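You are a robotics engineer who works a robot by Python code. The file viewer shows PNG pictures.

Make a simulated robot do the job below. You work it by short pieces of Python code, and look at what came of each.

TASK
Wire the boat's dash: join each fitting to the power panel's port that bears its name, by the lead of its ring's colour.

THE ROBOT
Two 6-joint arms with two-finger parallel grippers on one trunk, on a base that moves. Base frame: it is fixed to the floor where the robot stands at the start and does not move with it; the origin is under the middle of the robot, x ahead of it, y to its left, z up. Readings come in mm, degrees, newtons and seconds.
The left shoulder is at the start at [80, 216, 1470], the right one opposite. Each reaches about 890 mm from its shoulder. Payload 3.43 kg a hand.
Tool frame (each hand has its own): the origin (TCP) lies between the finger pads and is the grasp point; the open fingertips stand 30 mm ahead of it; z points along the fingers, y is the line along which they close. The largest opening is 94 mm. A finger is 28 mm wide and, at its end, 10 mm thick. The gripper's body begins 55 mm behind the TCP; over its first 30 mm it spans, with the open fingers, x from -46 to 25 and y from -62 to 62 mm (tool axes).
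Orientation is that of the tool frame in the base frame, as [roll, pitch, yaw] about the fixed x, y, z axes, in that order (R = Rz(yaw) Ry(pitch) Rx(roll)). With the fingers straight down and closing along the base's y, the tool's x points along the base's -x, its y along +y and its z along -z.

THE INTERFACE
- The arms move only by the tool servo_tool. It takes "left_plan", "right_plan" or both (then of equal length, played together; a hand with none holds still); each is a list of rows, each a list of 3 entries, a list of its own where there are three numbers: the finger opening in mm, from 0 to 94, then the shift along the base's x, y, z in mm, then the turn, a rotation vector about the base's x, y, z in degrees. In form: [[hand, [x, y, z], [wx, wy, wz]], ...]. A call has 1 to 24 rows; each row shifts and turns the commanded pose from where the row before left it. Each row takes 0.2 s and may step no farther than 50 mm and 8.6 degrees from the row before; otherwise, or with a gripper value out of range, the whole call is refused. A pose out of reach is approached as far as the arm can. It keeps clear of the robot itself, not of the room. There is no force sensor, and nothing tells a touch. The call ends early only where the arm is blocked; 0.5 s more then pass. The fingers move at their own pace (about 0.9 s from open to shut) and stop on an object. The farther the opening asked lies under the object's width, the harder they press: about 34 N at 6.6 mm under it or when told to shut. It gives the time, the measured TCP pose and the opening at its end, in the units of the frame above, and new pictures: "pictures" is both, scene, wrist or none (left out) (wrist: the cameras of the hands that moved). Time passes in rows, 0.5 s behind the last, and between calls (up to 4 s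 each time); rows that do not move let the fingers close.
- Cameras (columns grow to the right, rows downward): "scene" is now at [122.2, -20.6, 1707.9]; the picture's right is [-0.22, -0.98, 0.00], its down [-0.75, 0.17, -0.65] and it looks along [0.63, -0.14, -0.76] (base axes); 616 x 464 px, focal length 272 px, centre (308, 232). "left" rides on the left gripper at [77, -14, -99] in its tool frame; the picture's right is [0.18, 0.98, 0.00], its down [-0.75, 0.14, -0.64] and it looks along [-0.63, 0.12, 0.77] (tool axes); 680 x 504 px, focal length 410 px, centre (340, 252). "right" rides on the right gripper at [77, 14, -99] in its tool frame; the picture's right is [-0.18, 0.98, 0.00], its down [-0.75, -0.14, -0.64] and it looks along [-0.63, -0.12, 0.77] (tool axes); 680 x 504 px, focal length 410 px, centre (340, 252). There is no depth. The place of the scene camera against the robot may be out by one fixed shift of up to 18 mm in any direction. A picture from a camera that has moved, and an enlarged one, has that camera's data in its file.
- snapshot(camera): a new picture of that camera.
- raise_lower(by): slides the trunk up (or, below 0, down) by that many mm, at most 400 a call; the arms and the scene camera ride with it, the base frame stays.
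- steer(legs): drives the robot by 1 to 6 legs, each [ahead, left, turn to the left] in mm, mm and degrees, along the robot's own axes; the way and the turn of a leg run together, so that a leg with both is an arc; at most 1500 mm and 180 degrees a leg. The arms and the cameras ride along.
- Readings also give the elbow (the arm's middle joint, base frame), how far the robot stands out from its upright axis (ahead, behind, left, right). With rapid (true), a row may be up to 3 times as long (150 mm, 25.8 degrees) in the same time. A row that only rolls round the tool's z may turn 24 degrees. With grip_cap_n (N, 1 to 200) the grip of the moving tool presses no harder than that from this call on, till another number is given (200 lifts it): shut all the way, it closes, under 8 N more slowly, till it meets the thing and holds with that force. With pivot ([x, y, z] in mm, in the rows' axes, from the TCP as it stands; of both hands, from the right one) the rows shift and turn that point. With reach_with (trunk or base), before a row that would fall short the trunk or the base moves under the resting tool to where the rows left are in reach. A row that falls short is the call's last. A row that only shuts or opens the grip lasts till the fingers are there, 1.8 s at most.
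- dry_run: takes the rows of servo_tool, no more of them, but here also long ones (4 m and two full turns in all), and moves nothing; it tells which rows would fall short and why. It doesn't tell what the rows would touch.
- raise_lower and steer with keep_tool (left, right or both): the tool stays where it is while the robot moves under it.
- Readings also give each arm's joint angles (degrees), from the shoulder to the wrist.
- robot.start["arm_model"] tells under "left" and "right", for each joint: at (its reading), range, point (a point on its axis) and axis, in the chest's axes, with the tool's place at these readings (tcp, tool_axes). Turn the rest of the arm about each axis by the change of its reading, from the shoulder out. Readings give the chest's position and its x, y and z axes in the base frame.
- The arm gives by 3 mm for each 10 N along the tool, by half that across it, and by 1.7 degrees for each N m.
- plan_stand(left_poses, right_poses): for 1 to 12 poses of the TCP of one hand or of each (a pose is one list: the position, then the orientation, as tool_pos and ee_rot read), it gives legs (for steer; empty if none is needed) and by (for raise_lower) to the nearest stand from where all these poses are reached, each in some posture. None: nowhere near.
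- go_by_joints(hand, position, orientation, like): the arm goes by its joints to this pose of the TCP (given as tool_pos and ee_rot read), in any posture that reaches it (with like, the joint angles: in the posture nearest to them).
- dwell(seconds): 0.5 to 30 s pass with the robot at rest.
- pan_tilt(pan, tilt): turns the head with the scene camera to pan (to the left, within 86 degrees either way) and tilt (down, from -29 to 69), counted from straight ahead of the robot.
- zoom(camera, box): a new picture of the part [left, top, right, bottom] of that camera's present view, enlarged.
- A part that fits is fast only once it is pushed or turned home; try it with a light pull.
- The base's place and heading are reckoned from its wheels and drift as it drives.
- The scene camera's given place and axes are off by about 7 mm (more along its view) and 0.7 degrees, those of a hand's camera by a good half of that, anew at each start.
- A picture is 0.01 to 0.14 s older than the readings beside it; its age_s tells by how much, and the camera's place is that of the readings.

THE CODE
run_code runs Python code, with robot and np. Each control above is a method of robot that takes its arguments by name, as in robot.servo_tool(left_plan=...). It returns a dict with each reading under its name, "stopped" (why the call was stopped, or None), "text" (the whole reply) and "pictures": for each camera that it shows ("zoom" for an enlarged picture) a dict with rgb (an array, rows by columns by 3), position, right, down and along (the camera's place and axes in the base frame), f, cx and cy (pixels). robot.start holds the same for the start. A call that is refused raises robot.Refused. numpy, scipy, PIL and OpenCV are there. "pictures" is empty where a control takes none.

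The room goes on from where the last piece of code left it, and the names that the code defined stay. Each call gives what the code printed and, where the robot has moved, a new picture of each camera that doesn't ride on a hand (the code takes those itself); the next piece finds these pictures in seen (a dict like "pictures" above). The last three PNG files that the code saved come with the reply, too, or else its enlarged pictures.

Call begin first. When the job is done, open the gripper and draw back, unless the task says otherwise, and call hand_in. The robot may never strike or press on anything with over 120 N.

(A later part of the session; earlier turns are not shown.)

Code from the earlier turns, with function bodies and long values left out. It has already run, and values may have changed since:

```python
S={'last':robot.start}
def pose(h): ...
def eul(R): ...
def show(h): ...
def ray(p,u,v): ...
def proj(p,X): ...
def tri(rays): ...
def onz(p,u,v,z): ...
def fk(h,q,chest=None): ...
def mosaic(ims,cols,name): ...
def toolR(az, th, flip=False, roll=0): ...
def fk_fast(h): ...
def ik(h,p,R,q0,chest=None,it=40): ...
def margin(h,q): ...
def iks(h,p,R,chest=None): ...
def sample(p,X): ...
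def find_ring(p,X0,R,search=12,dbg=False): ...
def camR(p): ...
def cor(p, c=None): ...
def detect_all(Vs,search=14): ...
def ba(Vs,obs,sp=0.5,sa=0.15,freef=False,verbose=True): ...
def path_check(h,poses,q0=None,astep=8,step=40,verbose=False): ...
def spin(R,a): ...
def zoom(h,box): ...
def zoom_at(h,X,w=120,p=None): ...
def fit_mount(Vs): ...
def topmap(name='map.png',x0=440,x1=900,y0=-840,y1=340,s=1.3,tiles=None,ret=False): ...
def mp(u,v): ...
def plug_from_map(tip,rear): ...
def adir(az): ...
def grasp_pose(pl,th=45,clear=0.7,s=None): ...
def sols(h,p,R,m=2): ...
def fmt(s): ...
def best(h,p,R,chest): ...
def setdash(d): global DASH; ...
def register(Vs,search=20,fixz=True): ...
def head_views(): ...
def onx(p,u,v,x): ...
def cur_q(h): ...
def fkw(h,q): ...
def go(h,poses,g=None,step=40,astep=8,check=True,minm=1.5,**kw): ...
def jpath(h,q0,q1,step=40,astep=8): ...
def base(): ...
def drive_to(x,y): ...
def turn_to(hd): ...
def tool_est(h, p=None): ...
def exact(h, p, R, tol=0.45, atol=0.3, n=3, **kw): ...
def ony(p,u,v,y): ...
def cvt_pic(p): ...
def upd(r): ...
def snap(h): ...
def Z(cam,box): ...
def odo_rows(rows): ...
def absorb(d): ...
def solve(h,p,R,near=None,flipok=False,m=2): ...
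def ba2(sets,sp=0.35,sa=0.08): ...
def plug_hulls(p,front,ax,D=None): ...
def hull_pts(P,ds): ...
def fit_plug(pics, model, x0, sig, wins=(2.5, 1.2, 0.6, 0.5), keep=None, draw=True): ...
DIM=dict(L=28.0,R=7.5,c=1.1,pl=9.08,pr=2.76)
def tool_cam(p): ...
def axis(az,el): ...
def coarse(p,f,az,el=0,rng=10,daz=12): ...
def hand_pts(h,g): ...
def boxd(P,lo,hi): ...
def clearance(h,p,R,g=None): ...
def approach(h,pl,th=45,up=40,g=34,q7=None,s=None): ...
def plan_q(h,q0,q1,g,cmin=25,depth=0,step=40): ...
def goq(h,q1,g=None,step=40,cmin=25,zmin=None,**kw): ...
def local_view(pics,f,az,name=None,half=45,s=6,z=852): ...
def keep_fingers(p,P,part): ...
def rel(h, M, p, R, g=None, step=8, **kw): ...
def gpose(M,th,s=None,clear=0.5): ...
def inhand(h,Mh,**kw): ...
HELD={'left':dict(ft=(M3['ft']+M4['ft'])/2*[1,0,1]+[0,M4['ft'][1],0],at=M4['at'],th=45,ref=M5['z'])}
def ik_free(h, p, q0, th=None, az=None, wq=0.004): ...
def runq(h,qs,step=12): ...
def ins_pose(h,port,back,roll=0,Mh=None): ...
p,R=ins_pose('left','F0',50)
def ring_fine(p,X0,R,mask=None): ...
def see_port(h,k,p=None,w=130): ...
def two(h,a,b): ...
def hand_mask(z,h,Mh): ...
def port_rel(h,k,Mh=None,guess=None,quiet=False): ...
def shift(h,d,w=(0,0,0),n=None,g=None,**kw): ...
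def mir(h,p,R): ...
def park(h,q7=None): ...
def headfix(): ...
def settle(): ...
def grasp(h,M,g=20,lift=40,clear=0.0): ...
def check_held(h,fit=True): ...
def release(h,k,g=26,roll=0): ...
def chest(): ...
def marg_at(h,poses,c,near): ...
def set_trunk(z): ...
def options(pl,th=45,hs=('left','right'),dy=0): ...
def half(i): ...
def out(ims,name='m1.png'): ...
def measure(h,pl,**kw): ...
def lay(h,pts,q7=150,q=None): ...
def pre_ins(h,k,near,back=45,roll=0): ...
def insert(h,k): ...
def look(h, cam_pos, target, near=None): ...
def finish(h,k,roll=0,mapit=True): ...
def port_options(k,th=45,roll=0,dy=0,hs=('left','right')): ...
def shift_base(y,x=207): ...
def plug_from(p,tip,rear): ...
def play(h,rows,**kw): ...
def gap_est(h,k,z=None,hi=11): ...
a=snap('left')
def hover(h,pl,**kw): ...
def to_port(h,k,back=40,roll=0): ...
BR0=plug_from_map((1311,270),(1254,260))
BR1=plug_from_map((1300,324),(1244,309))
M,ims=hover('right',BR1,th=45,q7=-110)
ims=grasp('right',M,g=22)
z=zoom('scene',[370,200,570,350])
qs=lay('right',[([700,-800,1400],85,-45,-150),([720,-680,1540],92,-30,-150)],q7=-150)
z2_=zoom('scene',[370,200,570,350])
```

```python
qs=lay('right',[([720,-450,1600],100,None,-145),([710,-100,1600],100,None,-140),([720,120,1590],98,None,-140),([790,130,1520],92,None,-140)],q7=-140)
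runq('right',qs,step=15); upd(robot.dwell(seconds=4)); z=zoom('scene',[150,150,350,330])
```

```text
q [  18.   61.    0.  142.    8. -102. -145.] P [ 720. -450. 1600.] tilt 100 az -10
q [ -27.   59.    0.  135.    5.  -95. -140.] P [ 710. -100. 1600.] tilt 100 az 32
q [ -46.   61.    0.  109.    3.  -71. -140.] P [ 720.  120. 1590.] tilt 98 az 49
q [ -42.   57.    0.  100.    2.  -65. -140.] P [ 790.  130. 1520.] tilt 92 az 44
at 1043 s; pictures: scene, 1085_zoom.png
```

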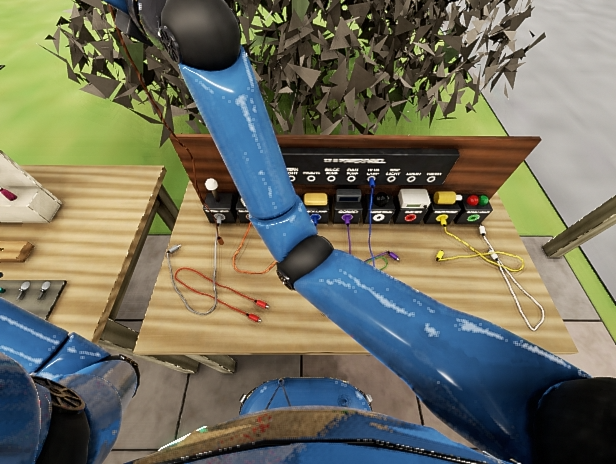

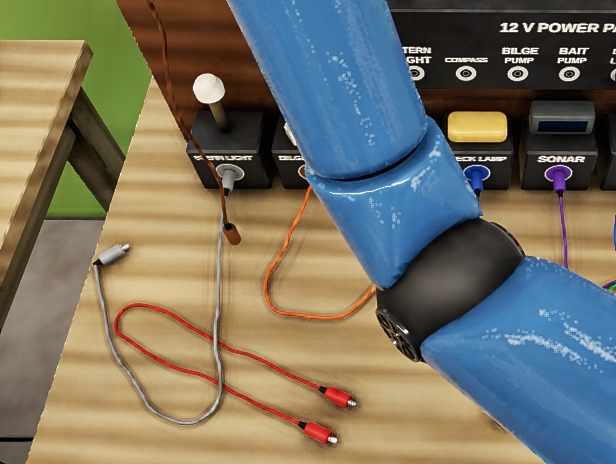

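```python
qs=lay('right',[([815,130,1510],92),([808,130,1480],90),([700,128,1372],80),([610,120,1280],68),([590,115,1190],58),([640,125,1090],52,15),([720,135,990],47,5)],q7=-130)
runq('right',qs); upd(robot.raise_lower(by=-45,keep_tool='right'))
p,R=ins_pose('right','F1',60); go('right',[(p+[0,60,0],R)],step=12); a=cor(snap('right')); z=zoom('scene',[150,170,330,330])
mosaic([a['rgb'],z['rgb']],2,'m1.png')
```

```text
q [ -41.   57.    0.   96.    1.  -61. -130.] P [ 815.  130. 1510.] tilt 92 az 42
q [ -42.   54.    0.   98.    1.  -62. -130.] P [ 808.  130. 1480.] tilt 90 az 42
q [ -48.   38.    0.  117.    0.  -74. -130.] P [ 700.  128. 1372.] tilt 80 az 49
q [ -55.   26.    0.  126.    0.  -85. -130.] P [ 610.  120. 1280.] tilt 68 az 55
q [ -56.   19.    0.  124.    0.  -85. -130.] P [ 590.  115. 1190.] tilt 58 az 56
q [ -65.   23.    0.   98.  -37.  -84. -130.] P [ 640.  125. 1090.] tilt 52 az 15
q [ -58.   32.    0.   68.  -38.  -72. -130.] P [720. 135. 990.] tilt 47 az 5
STOPPED None ["right hand out of reach, approached as far as the arm can: row 18 (row 18: the arm would meet the robot's body; short by 9.0 mm and 2.0 degrees)"]
Traceback (most recent call last):
  File "code120", line 3, in <module>
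    runq('right',qs); upd(robot.raise_lower(by=-45,keep_tool='right'))
    ~~~~^^^^^^^^^^^^
  File "code70", line 14, in runq
    return play(h,rows)
  File "code109", line 5, in play
    if r['stopped'] or 'out of reach' in r['text']: raise Exception('move fell short')
                                                    ^^^^^^^^^^^^^^^^^^^^^^^^^^^^^^^^^^
Exception: move fell short
at 1053 s; pictures: scene
```

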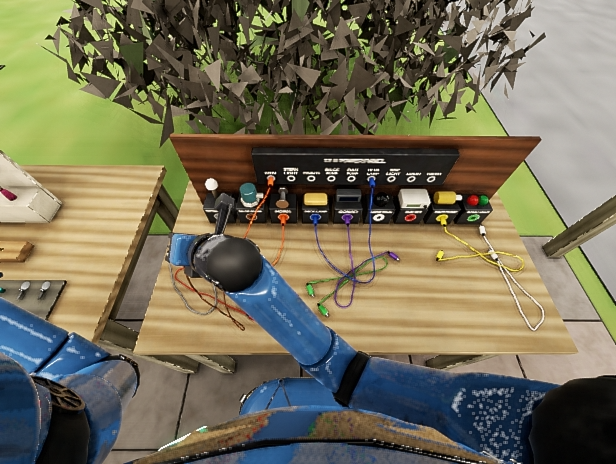

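```python
show('right')
qs=lay('right',[([665,120,1090],52,35),([740,130,990],47,10)],q7=-130)
runq('right',qs); upd(robot.raise_lower(by=-45,keep_tool='right'))
p,R=ins_pose('right','F1',55); go('right',[(p+[0,50,0],R)],step=12); a=cor(snap('right')); z=zoom('scene',[150,170,330,330])
mosaic([a['rgb'],z['rgb']],2,'m1.png')
```

```text
right [595.2, 118.73, 1177.3] [-132.0, -33.8, -10.018] gap 13.2 J [-56.9, 18.8, 0.0, 122.0, -2.9, -84.7, -129.7] t 1052.8
q [ -56.   20.    0.  104.  -17.  -74. -130.] P [ 665.  120. 1090.] tilt 52 az 35
q [ -55.   31.    0.   69.  -34.  -67. -130.] P [740. 130. 990.] tilt 47 az 10
at 1061 s; pictures: scene, m1.png
```

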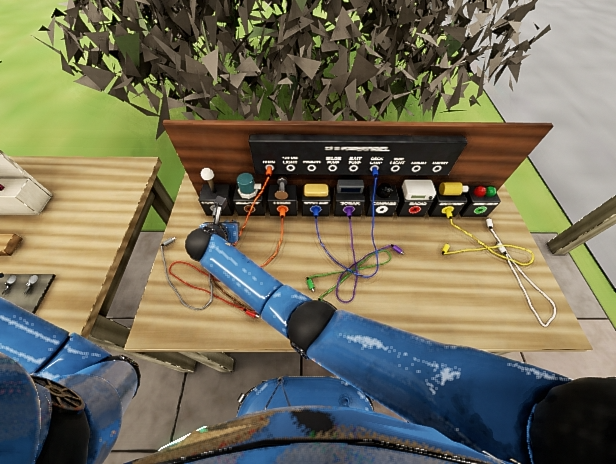

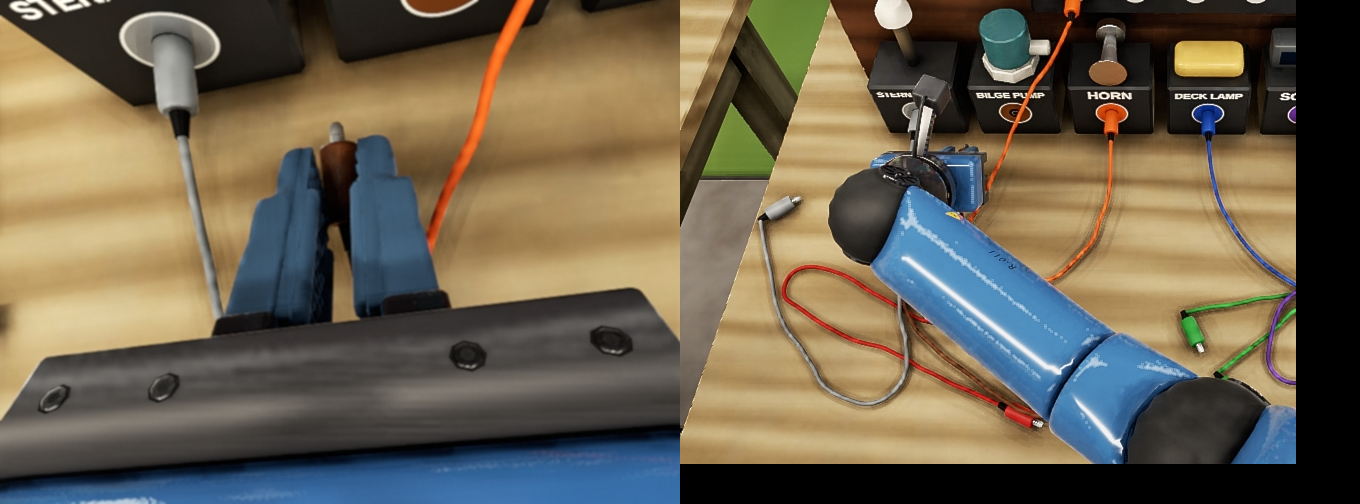

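```python
p,R=ins_pose('right','F1',45); go('right',[(p+[0,50,0],R),(p+[0,-30,0],R),(p,R)],step=8)
a=snap('right'); im=check_held('right'); o=port_rel('right','F1'); out([a['rgb'],im,o['z']['rgb']])
```

```text
F1 port-plug [44.41  1.11 -2.31] port dev [-0.58  2.92 -0.64] n 120 rms 0.038 Rz/Ry 1.003 axis az/el 0.1 -0.2
at 1065 s; pictures: scene, m1.png
```

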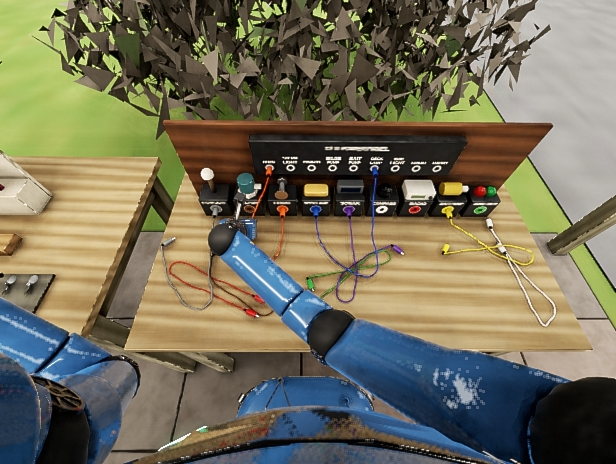

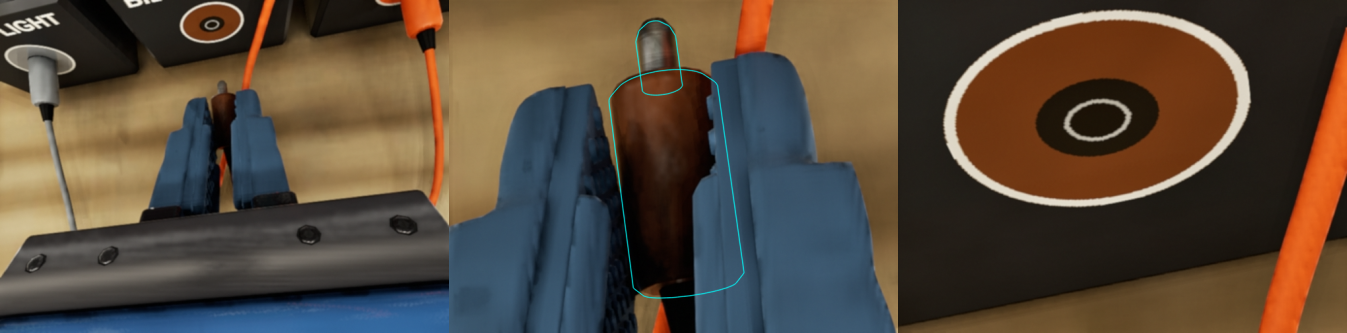

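```python
p,R=ins_pose('right','F1',45); p2,_=ins_pose('right','F1',20)
go('right',[(p+[0,40,0],R),(p2+[0,40,0],R),(p2+[0,-55,0],R),(p2,R)],step=8)
a=snap('right'); im=check_held('right'); o=port_rel('right','F1'); out([a['rgb'],im,o['z']['rgb']])
```

```text
F1 port-plug [20.71 -0.06 -1.36] port dev [0.6  1.39 0.35] n 115 rms 0.031 Rz/Ry 1.007 axis az/el 0.1 0.2
at 1072 s; pictures: scene, m1.png
```

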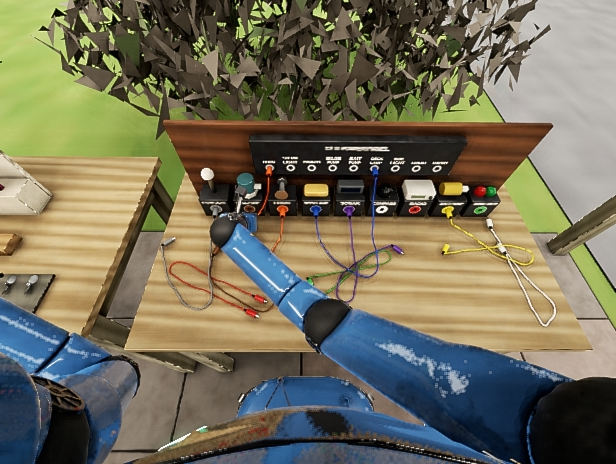

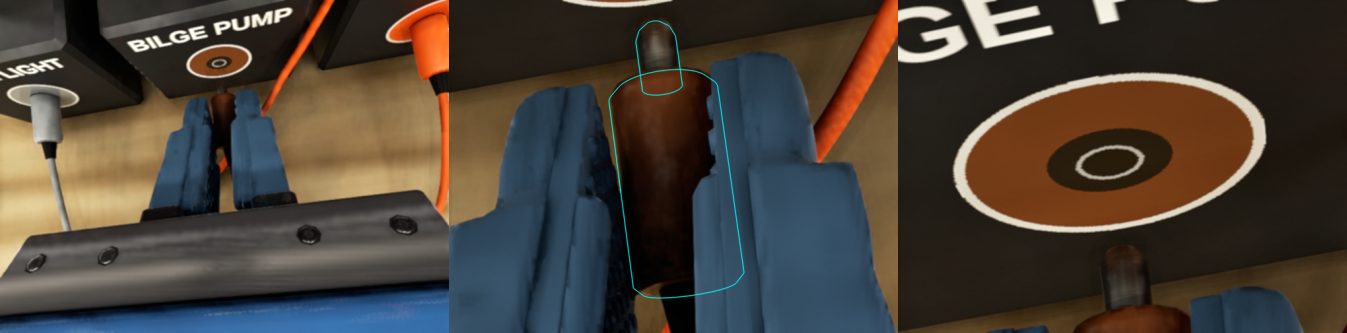

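```python
finish('right','F1')
```

```text
F1 port-plug [20.49 -0.02 -0.74] port dev [0.61 1.46 0.46] n 114 rms 0.031 Rz/Ry 1.006 axis az/el 0.1 0.2
F1 port-plug [20.53 -0.06 -0.78] port dev [0.64 1.34 0.42] n 113 rms 0.029 Rz/Ry 1.006 axis az/el 0.1 0.2
F1 port-plug [12.11 -0.57  0.04] port dev [-1.09  2.51 -1.47] n 103 rms 0.029 Rz/Ry 1.007 axis az/el 0.1 0.2
F1 port-plug [12.2  -0.56  0.  ] port dev [-0.98  2.51 -1.5 ] n 102 rms 0.028 Rz/Ry 1.007 axis az/el 0.1 0.2
F1 port-plug [12.02  0.3  -0.49] port dev [-0.05  1.07 -0.99] n 101 rms 0.029 Rz/Ry 1.006 axis az/el 0.1 0.2
gaps: entering 6.5 pushed 0.8 pulled 0.3
seated True
at 1089 s; pictures: scene, m1.png, map.png
```

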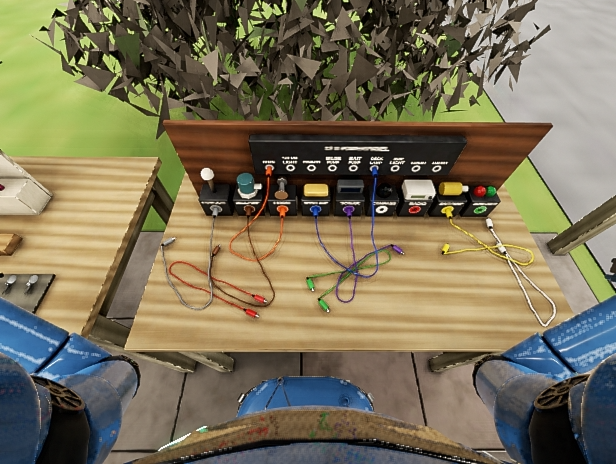

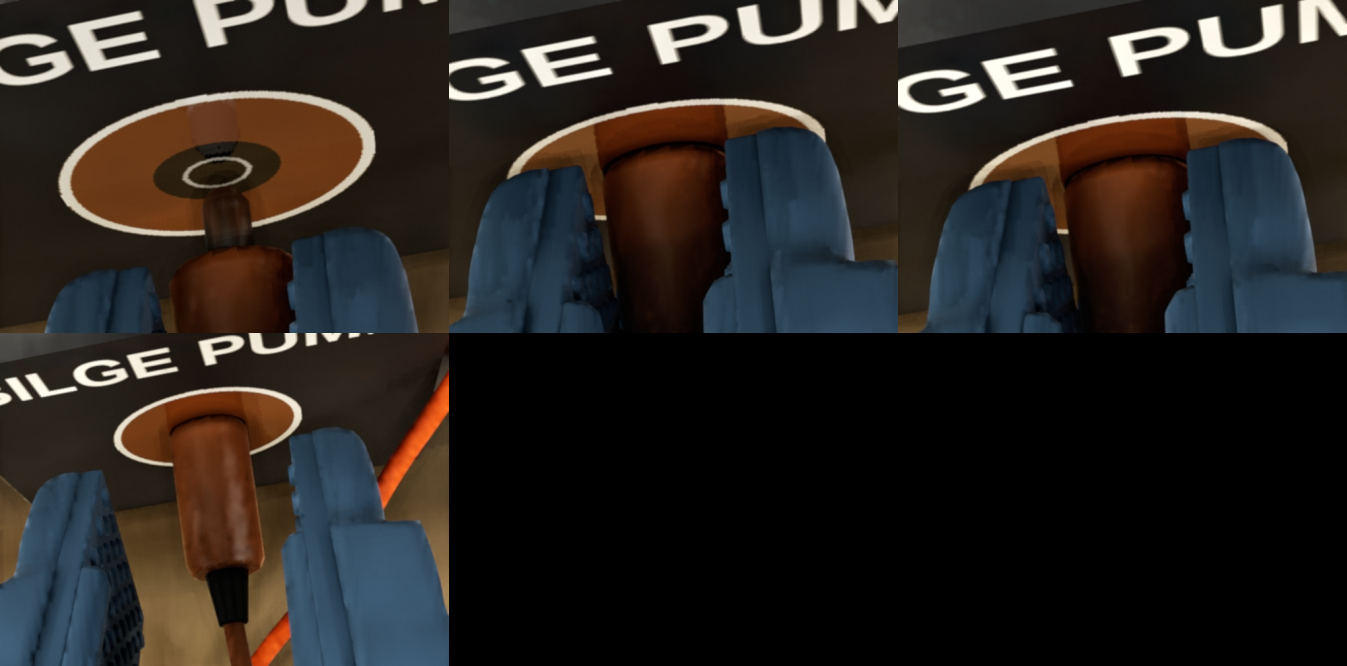

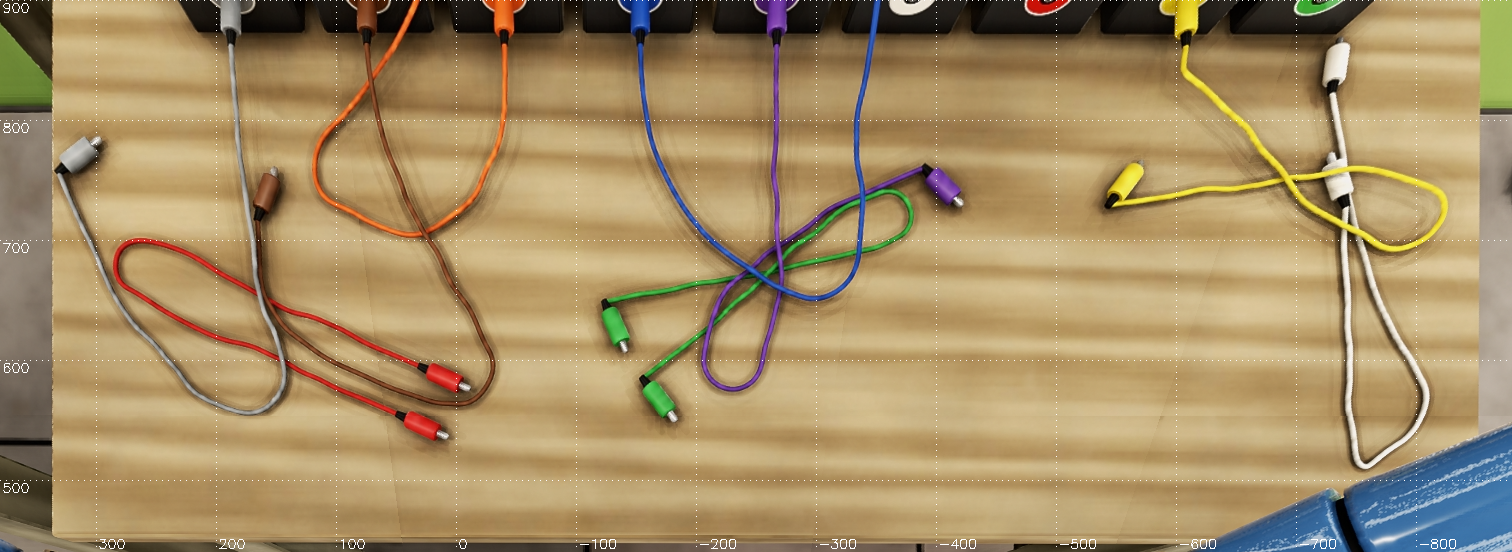

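```python
BR2=plug_from_map((275,167),(256,220)); G2=plug_from_map((103,141),(57,173)); print(BR2,G2)
for dy in (60,100): print(dy,options(BR2,dy=dy))
goq('left',[40,10,0,135,10,-100,-100])
shift_base(-40)
M,ims=hover('right',BR2,th=45,q7=-100)
```

```text
{'front': array([752.16, 153.94, 857.5 ]), 'az': np.float64(-19.722277764447075)} {'front': array([777.3 , 301.64, 857.5 ]), 'az': np.float64(-55.175510843043156)}
60 {('left', 1330): (21, 147), ('left', 1360): (23, 145), ('left', 1390): (25, 142), ('left', 1420): (28, 139), ('left', 1450): (30, 136), ('left', 1480): (33, 132), ('right', 1330): (23, -96), ('right', 1360): (16, -91), ('right', 1390): (4, -82)}
100 {('left', 1330): (14, 154), ('left', 1360): (16, 152), ('left', 1390): (18, 150), ('left', 1420): (20, 148), ('left', 1450): (22, 145), ('left', 1480): (25, 142), ('right', 1330): (26, -102), ('right', 1360): (28, -98), ('right', 1390): (22, -93), ('right', 1420): (14, -86)}
base [206.6  -35.78   0.07] None
register 14 [-0.21  2.69  0.01  0.06] rms 0.05098920682731035
base [207.05 -37.66  -0.  ]
q [-58.  35.   0.  52. -45. -79. -97.] m 36 dash clearance 113
STOPPED None ["right hand out of reach, approached as far as the arm can: row 2 (row 2: the arm would meet the robot's body; short by 5.0 mm and 1.0 degrees)"]
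Traceback (most recent call last):
  File "code79", line 4, in hover
    M=approach(h,pl,th=th,g=g,q7=q7,s=s); lv=local_view([M['pic'],M['z']],M['front'],M['az'],s=5.6)
  File "code63", line 37, in approach
    goq(h,q1,g=g,cmin=30); go(h,[(p+[0,0,up],R)],g=g,step=25,minm=0.5)
    ~~~^^^^^^^^^^^^^^^^^^
  File "code64", line 21, in goq
    return play(h,rows,**kw)
  File "code109", line 5, in play
    if r['stopped'] or 'out of reach' in r['text']: raise Exception('move fell short')
                                                    ^^^^^^^^^^^^^^^^^^^^^^^^^^^^^^^^^^
Exception: move fell short
at 1099 s; pictures: scene, 1165_zoom.png, 1166_zoom.png, 1167_zoom.png
```

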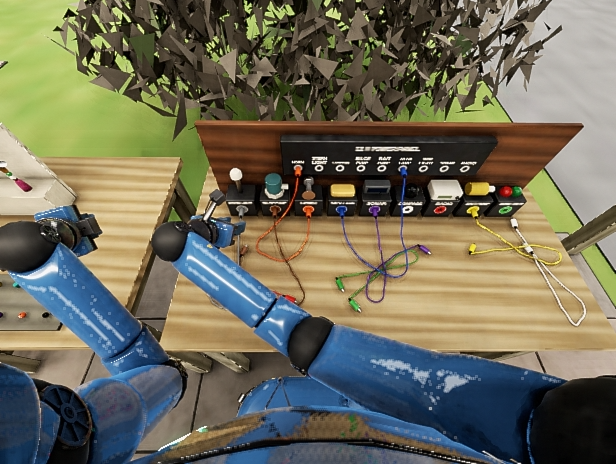

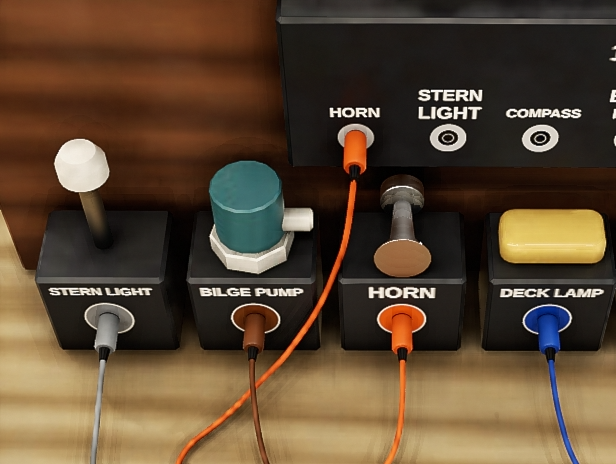

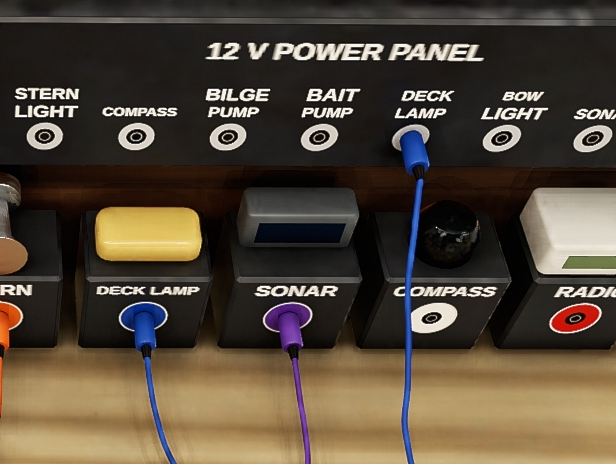

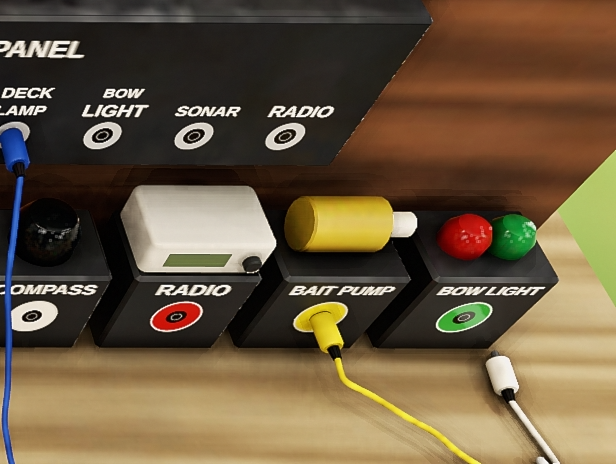

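```python
shift_base(-25,165)
M,ims=hover('right',BR2,th=45,q7=-100)
```

```text
base [161.84 -23.73   0.09] None
register 14 [-1.28 -0.36  0.03 -0.06] rms 0.16989650084513022
base [165.16 -24.4    0.12]
q [-53.  38.   0.  46. -45. -74. -98.] m 41 dash clearance 113
plug [749.43 152.71 858.52 -19.54  -0.44] n 141 inl 0.95 med 0.015 | in tool [-22.19   0.55  66.72] th 45.4 side -0.2
at 1104 s; pictures: scene, m1.png
```

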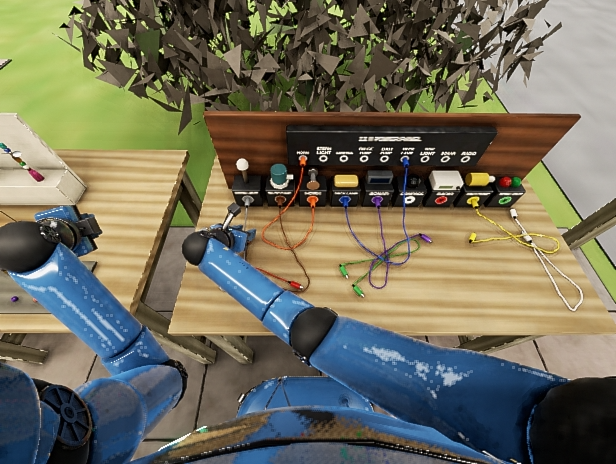

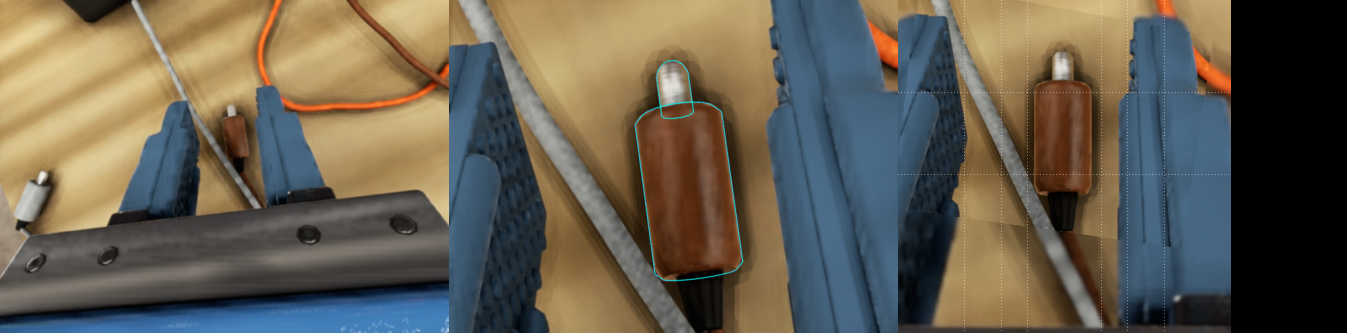

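```python
def spread(h,M,s=-3,g0=18,g1=64,dy=0):
    p,R=gpose(M,M['th'],s,0.8); b=np.cross([0,0,1],adir(M['az']))
    rel(h,M,p+[0,0,18],R,g=g0); shift(h,[0,0,-18]); shift(h,[0,0,0],g=g1)
    if dy: shift(h,b*dy); shift(h,-b*dy)
    shift(h,[0,0,0],g=34); shift(h,[0,0,39]); shift(h,-adir(M['az'])*(22.3-s))
    M2=measure(h,M,rng=8); M2.update(th=M['th'],s=M['s']); out([M2['pic']['rgb'],M2['im'],local_view([M2['pic'],M2['z']],M2['front'],M2['az'],s=5.6)]); return M2
M=spread('right',M,dy=12)
```

```text
plug [750.77 154.79 857.69  -7.2   -0.27] n 141 inl 0.94 med 0.01 | in tool [-23.22  -2.18  70.18] th 45.7 side -12.4
at 1112 s; pictures: scene, m1.png
```

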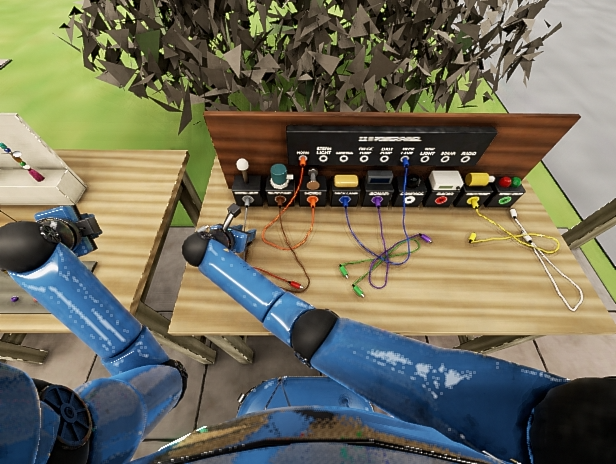

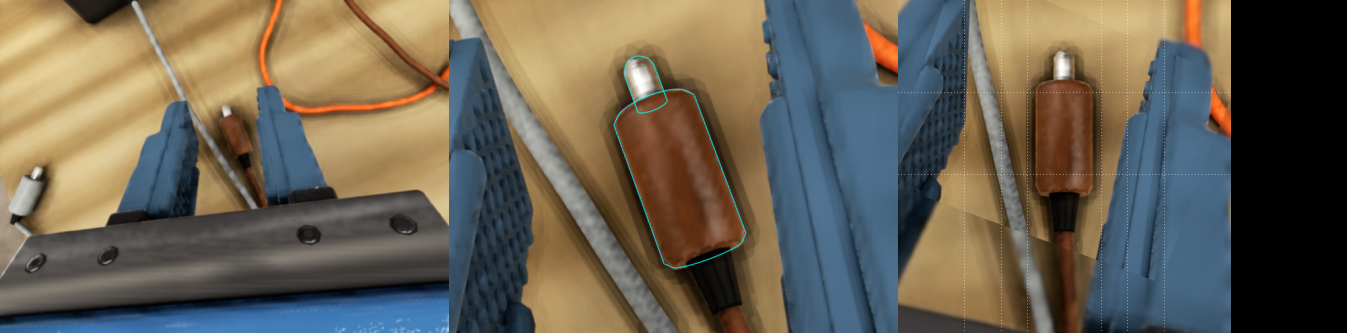

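```python
def descend(h,M,g=22,clear=0.0):
    th,s=M['th'],M['s']
    p,R=gpose(M,th,s,clear); rel(h,M,p+[0,0,15],R,g=g); M2=measure(h,M,rng=3)
    assert M2['inl']>0.7 and abs(M2['front'][2]-M['front'][2])<5,'poor fit'
    p,R=gpose(M2,th,s,clear); rel(h,M2,p,R,step=4); M3=measure(h,M2,rng=2); M3.update(th=th,s=s)
    print('fwd/up',(toolR(0,th,True)@M3['ft'])[[0,2]]); return M2,M3
def close(h,M3,lift=40):
    th=M3['th']; play(h,[[0,[0,0,0],[0,0,0]]]); M4=measure(h,M3,rng=0,wins=(1.5,0.8,0.5),sxy=1.5,sz=1,saz=2,sel=1); gap=S['last'][h+'_finger_gap']
    shift(h,[0,0,lift],n=4)
    ft=(M3['ft']+M4['ft'])/2; ft[1]=M4['ft'][1]; at=(M3['at']+M4['at'])/2; at[1]=M4['at'][1]*0.5; at/=np.linalg.norm(at)
    HELD[h]=dict(ft=ft,at=at,th=th); im=check_held(h); print('gap',gap,S['last'][h+'_finger_gap'],'held',ft,'fwd/up',(toolR(0,th,True)@ft)[[0,2]])
    return [M3['im'],M4['im'],im]
M2,M3=descend('right',M,g=18); out([M2['pic']['rgb'],M3['pic']['rgb'],M3['im']])
```

```text
plug [750.81 155.79 857.99  -6.99  -0.27] n 90 inl 0.99 med 0.015 | in tool [-1.89  0.45 49.75] th 45.0 side -0.3
plug [751.6  153.65 859.3   -7.15  -0.34] n 89 inl 0.98 med 0.019 | in tool [ 5.27  0.79 42.23] th 45.4 side 0.3
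fwd/up [ 33.59 -26.14]
at 1114 s; pictures: scene, m1.png
```

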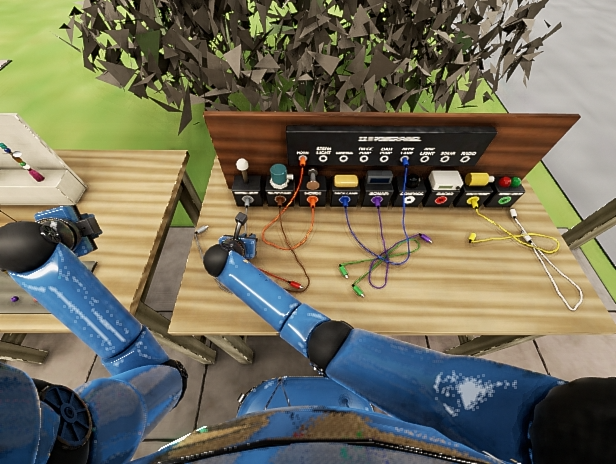

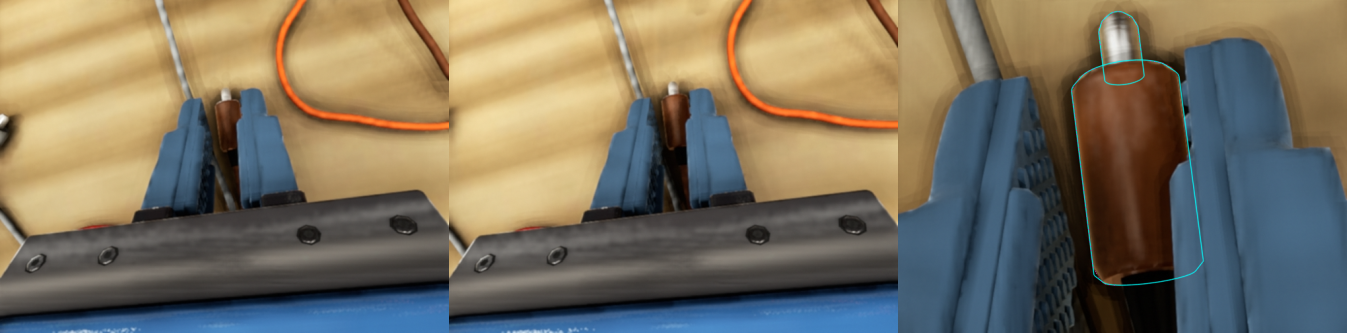

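```python
shift('right',[0,0,0.8]); M3['ft']=M3['ft']+M3['tR'].T@np.array([0,0,-0.2])
ims=close('right',M3); a=snap('right'); out(ims+[a['rgb']])
```

```text
plug [751.04 154.87 860.18  -8.86  -0.11] n 71 inl 0.69 med 0.169 | in tool [ 6.27  1.03 40.62] th 45.4 side 2.1
gap 13.3 13.3 held [ 5.7   1.03 41.5 ] fwd/up [ 33.37 -25.31]
at 1117 s; pictures: scene, m1.png
```

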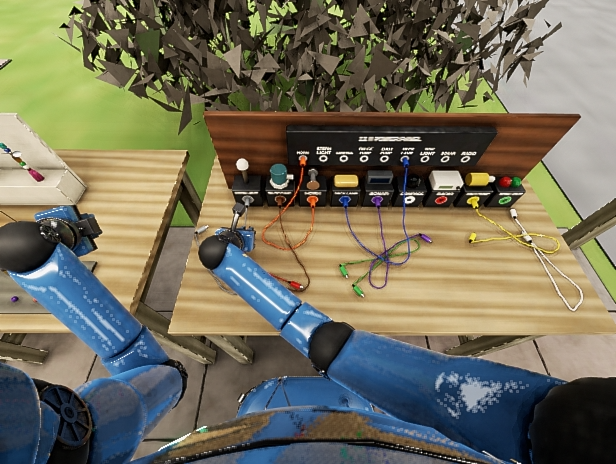

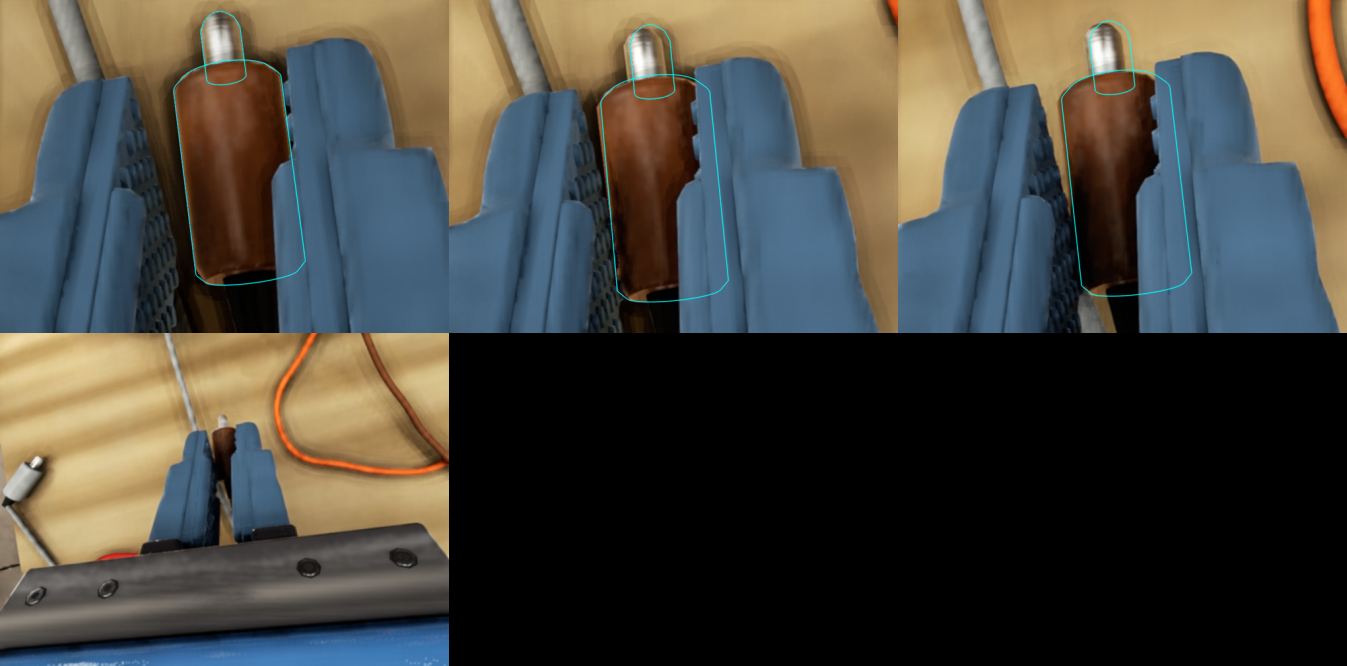

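```python
Y0H={'left':-0.38,'right':0.03}
def refit(h,sup=0.35,apply=True):
    Mh=HELD[h]; th=Mh['th']; R0=toolR(0,th,True); p=cor(snap(h)); tp,tR=tool_cam(p); z=zoom_at(h,tp+tR@(Mh['ft']-Mh['at']*11),170,p); z['gap']=S['last'][h+'_finger_gap']; tp,tR=tool_cam(z)
    f0=R0@Mh['ft']; a0=R0@Mh['at']; el0=np.degrees(np.arcsin(a0[2]))
    def model(x): return tp+tR@(R0.T@x[:3]),tR@(R0.T@axis(x[3],x[4])),DIM
    x,o=fit_plug([z],model,[f0[0],-Y0H[h],f0[2],0,el0],[1.5,0.15,sup,0.4,0.5],wins=(1.2,0.7,0.45),keep=keep_fingers)
    print('refit',x,'was',f0,'inl',round(o['inl'],2),o['n'])
    if apply: Mh['ft']=R0.T@x[:3]; Mh['at']=R0.T@axis(x[3],x[4])
    return o['ims'][0]
def to_port(h,k,back=40,roll=0):
    im0=refit(h); runq(h,[pre_ins(h,k,cur_q(h),back=back,roll=roll)]); a=snap(h); im=check_held(h); return [im0,a['rgb'],im]
im0=refit('right')
qs=lay('right',[([700,130,1020],45,0,-115),([740,-10,1110],47,0,-140)],q7=-140); runq('right',qs,step=12)
shift_base(-160,200); set_trunk(1390)
ims=to_port('right','P3'); out([im0]+ims)
```

```text
refit [ 33.42  -0.24 -25.96  -1.1   -0.52] was [ 33.37  -1.03 -25.31] inl 0.67 79
q [ -50.   25.    0.   94.  -33.  -87. -115.] P [ 700.  130. 1020.] tilt 45 az 0
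q [ -34.   23.    0.  115.  -24.  -96. -140.] P [ 740.  -10. 1110.] tilt 47 az 0
base [ 202.07 -162.42    0.24] None
register 13 [ 1.79 -2.55 -0.    0.08] rms 0.020791105302590245
base [ 200.52 -158.94    0.17]
refit [ 33.74  -0.08 -26.42  -0.36  -0.78] was [ 33.42  -0.24 -25.96] inl 0.9 81
pre [ -23.   21.    0.   99.  -16.  -77. -160.] 12 end [ -20.   28.    0.   89.  -15.  -73. -161.] 11
at 1130 s; pictures: scene, m1.png
```

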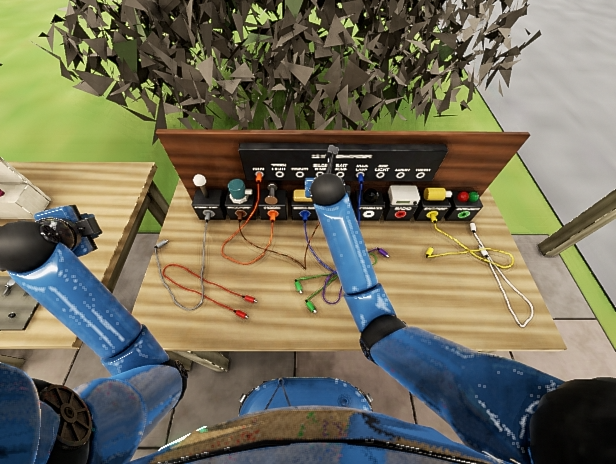

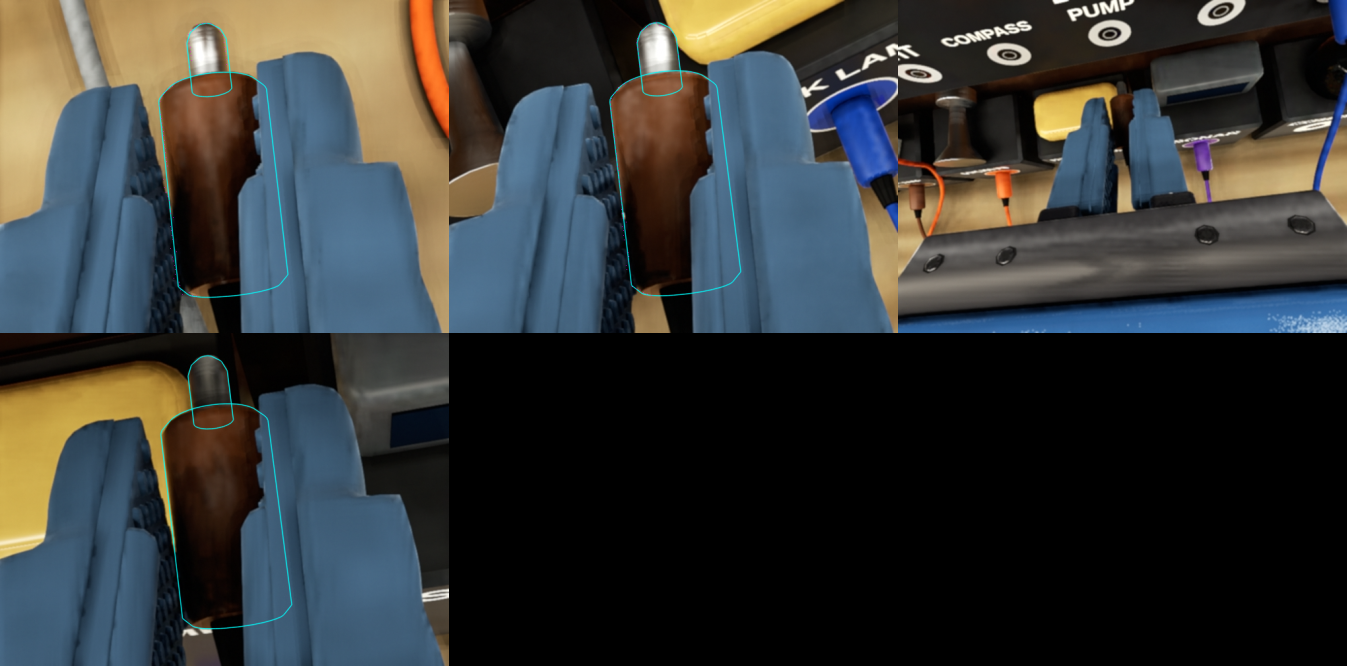

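```python
finish('right','P3')
```

```text
P3 port-plug [38.38  2.33 -0.03] port dev [-0.15  2.36 -0.16] n 117 rms 0.034 Rz/Ry 1.004 axis az/el -0.3 0.2
P3 port-plug [22.16 -0.45  0.67] port dev [ 0.7   1.23 -0.09] n 118 rms 0.037 Rz/Ry 1.009 axis az/el -0.3 0.0
P3 port-plug [12.69  0.48 -0.55] port dev [ 0.86  1.84 -1.41] n 103 rms 0.031 Rz/Ry 1.006 axis az/el -0.3 0.2
gaps: entering 5.8 pushed -0.3 pulled -0.2
seated True
at 1147 s; pictures: scene, m1.png, map.png
```

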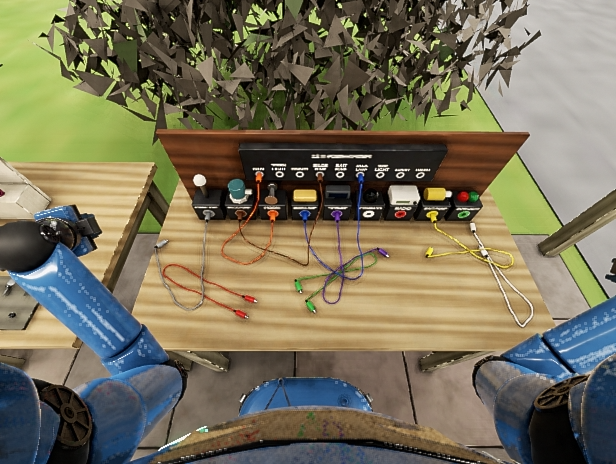

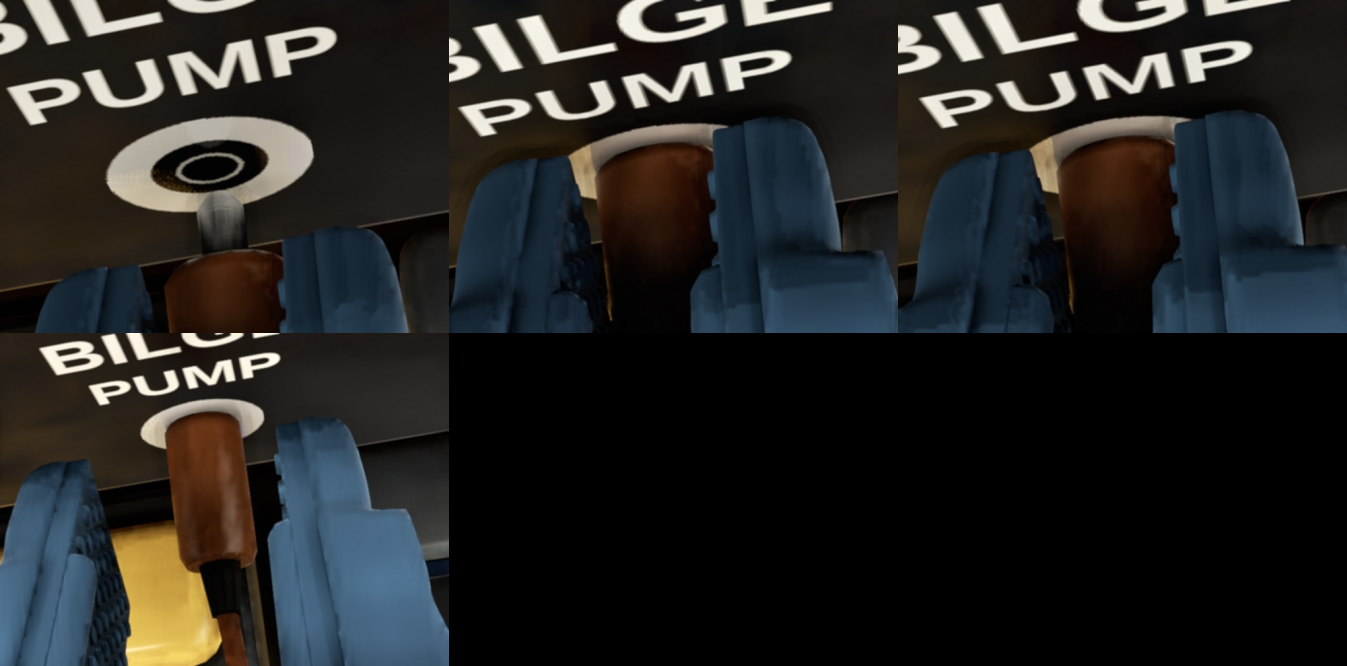

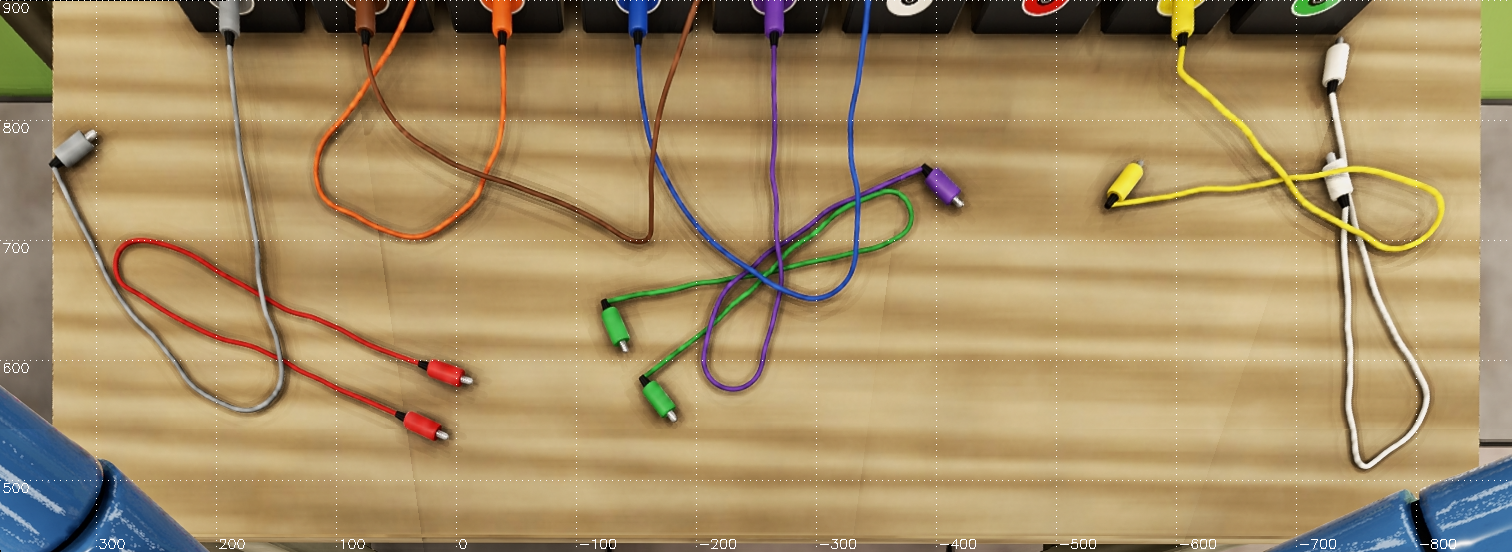

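```python
G2=plug_from_map((97,132),(51,166)); print(G2,options(G2)); print(port_options('P1',dy=-260))
set_trunk(1360)
M,ims=hover('left',G2,th=45,q7=100)
```

```text
{'front': array([784.3 , 306.87, 857.5 ]), 'az': np.float64(-53.530765609948126)} {('left', 1330): (12, 84), ('left', 1360): (16, 80), ('left', 1390): (16, 75)}
{('left', 1330): (4, 167), ('left', 1360): (5, 166), ('left', 1390): (6, 165), ('left', 1420): (7, 164), ('left', 1450): (8, 162), ('left', 1480): (9, 161)}
q [ 44.  37.   0.  46.  44. -91.  80.] m 24 dash clearance 123
plug [781.7  306.03 857.74 -51.36  -0.35] n 143 inl 0.94 med 0.03 | in tool [-22.56   1.74  66.37] th 45.2 side -2.3
at 1157 s; pictures: scene, m1.png
```

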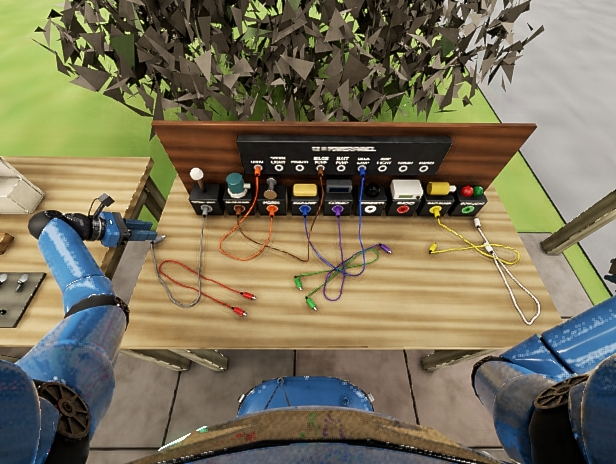

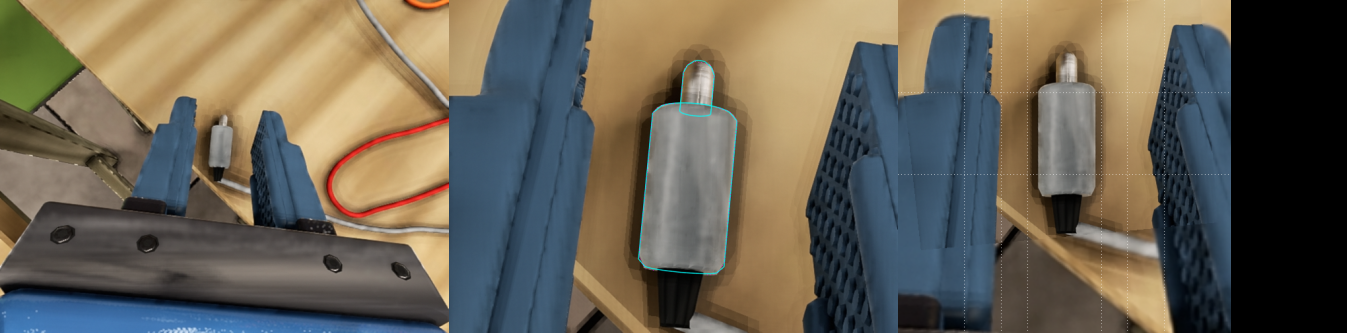

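```python
ims=grasp('left',M,g=22)
qs=lay('left',[([720,290,1000],45,-30,110),([740,200,1110],48,0,160)],q7=160); runq('left',qs,step=12)
shift_base(-435,205); set_trunk(1400)
ims+=to_port('left','P1'); out(ims)
```

```text
plug [782.47 306.16 855.6  -51.16   0.09] n 137 inl 0.85 med 0.032 | in tool [-4.97  0.62 54.18] th 45.1 side -0.4
plug [782.78 307.19 858.01 -51.3    0.03] n 143 inl 0.92 med 0.032 | in tool [ 6.72  0.28 40.59] th 44.7 side 0.3
plug [782.25 305.41 857.98 -51.85  -0.83] n 88 inl 0.91 med 0.048 | in tool [ 7.13 -0.25 39.86] th 45.9 side 0.9
gap 13.7 13.7 held [ 6.92 -0.25 40.22] fwd/up [ 33.34 -23.55]
q [ 44.  17.   0. 101.  43. -99. 110.] P [ 720.  290. 1000.] tilt 45 az -30
q [ 25.  13.   0. 129.  18. -96. 160.] P [ 740.  200. 1110.] tilt 48 az 0
base [ 206.05 -434.72    0.43] None
register 14 [ 0.76 -3.95  0.    0.09] rms 0.03965182287117356
base [ 204.31 -431.22    0.33]
refit [ 33.39   0.11 -23.57   0.65  -0.41] was [ 33.34   0.25 -23.55] inl 0.85 86
pre [ 19.  18.   0. 101.  14. -76. 162.] 10 end [ 17.  25.   0.  91.  13. -72. 163.] 9
at 1175 s; pictures: scene, m1.png
```

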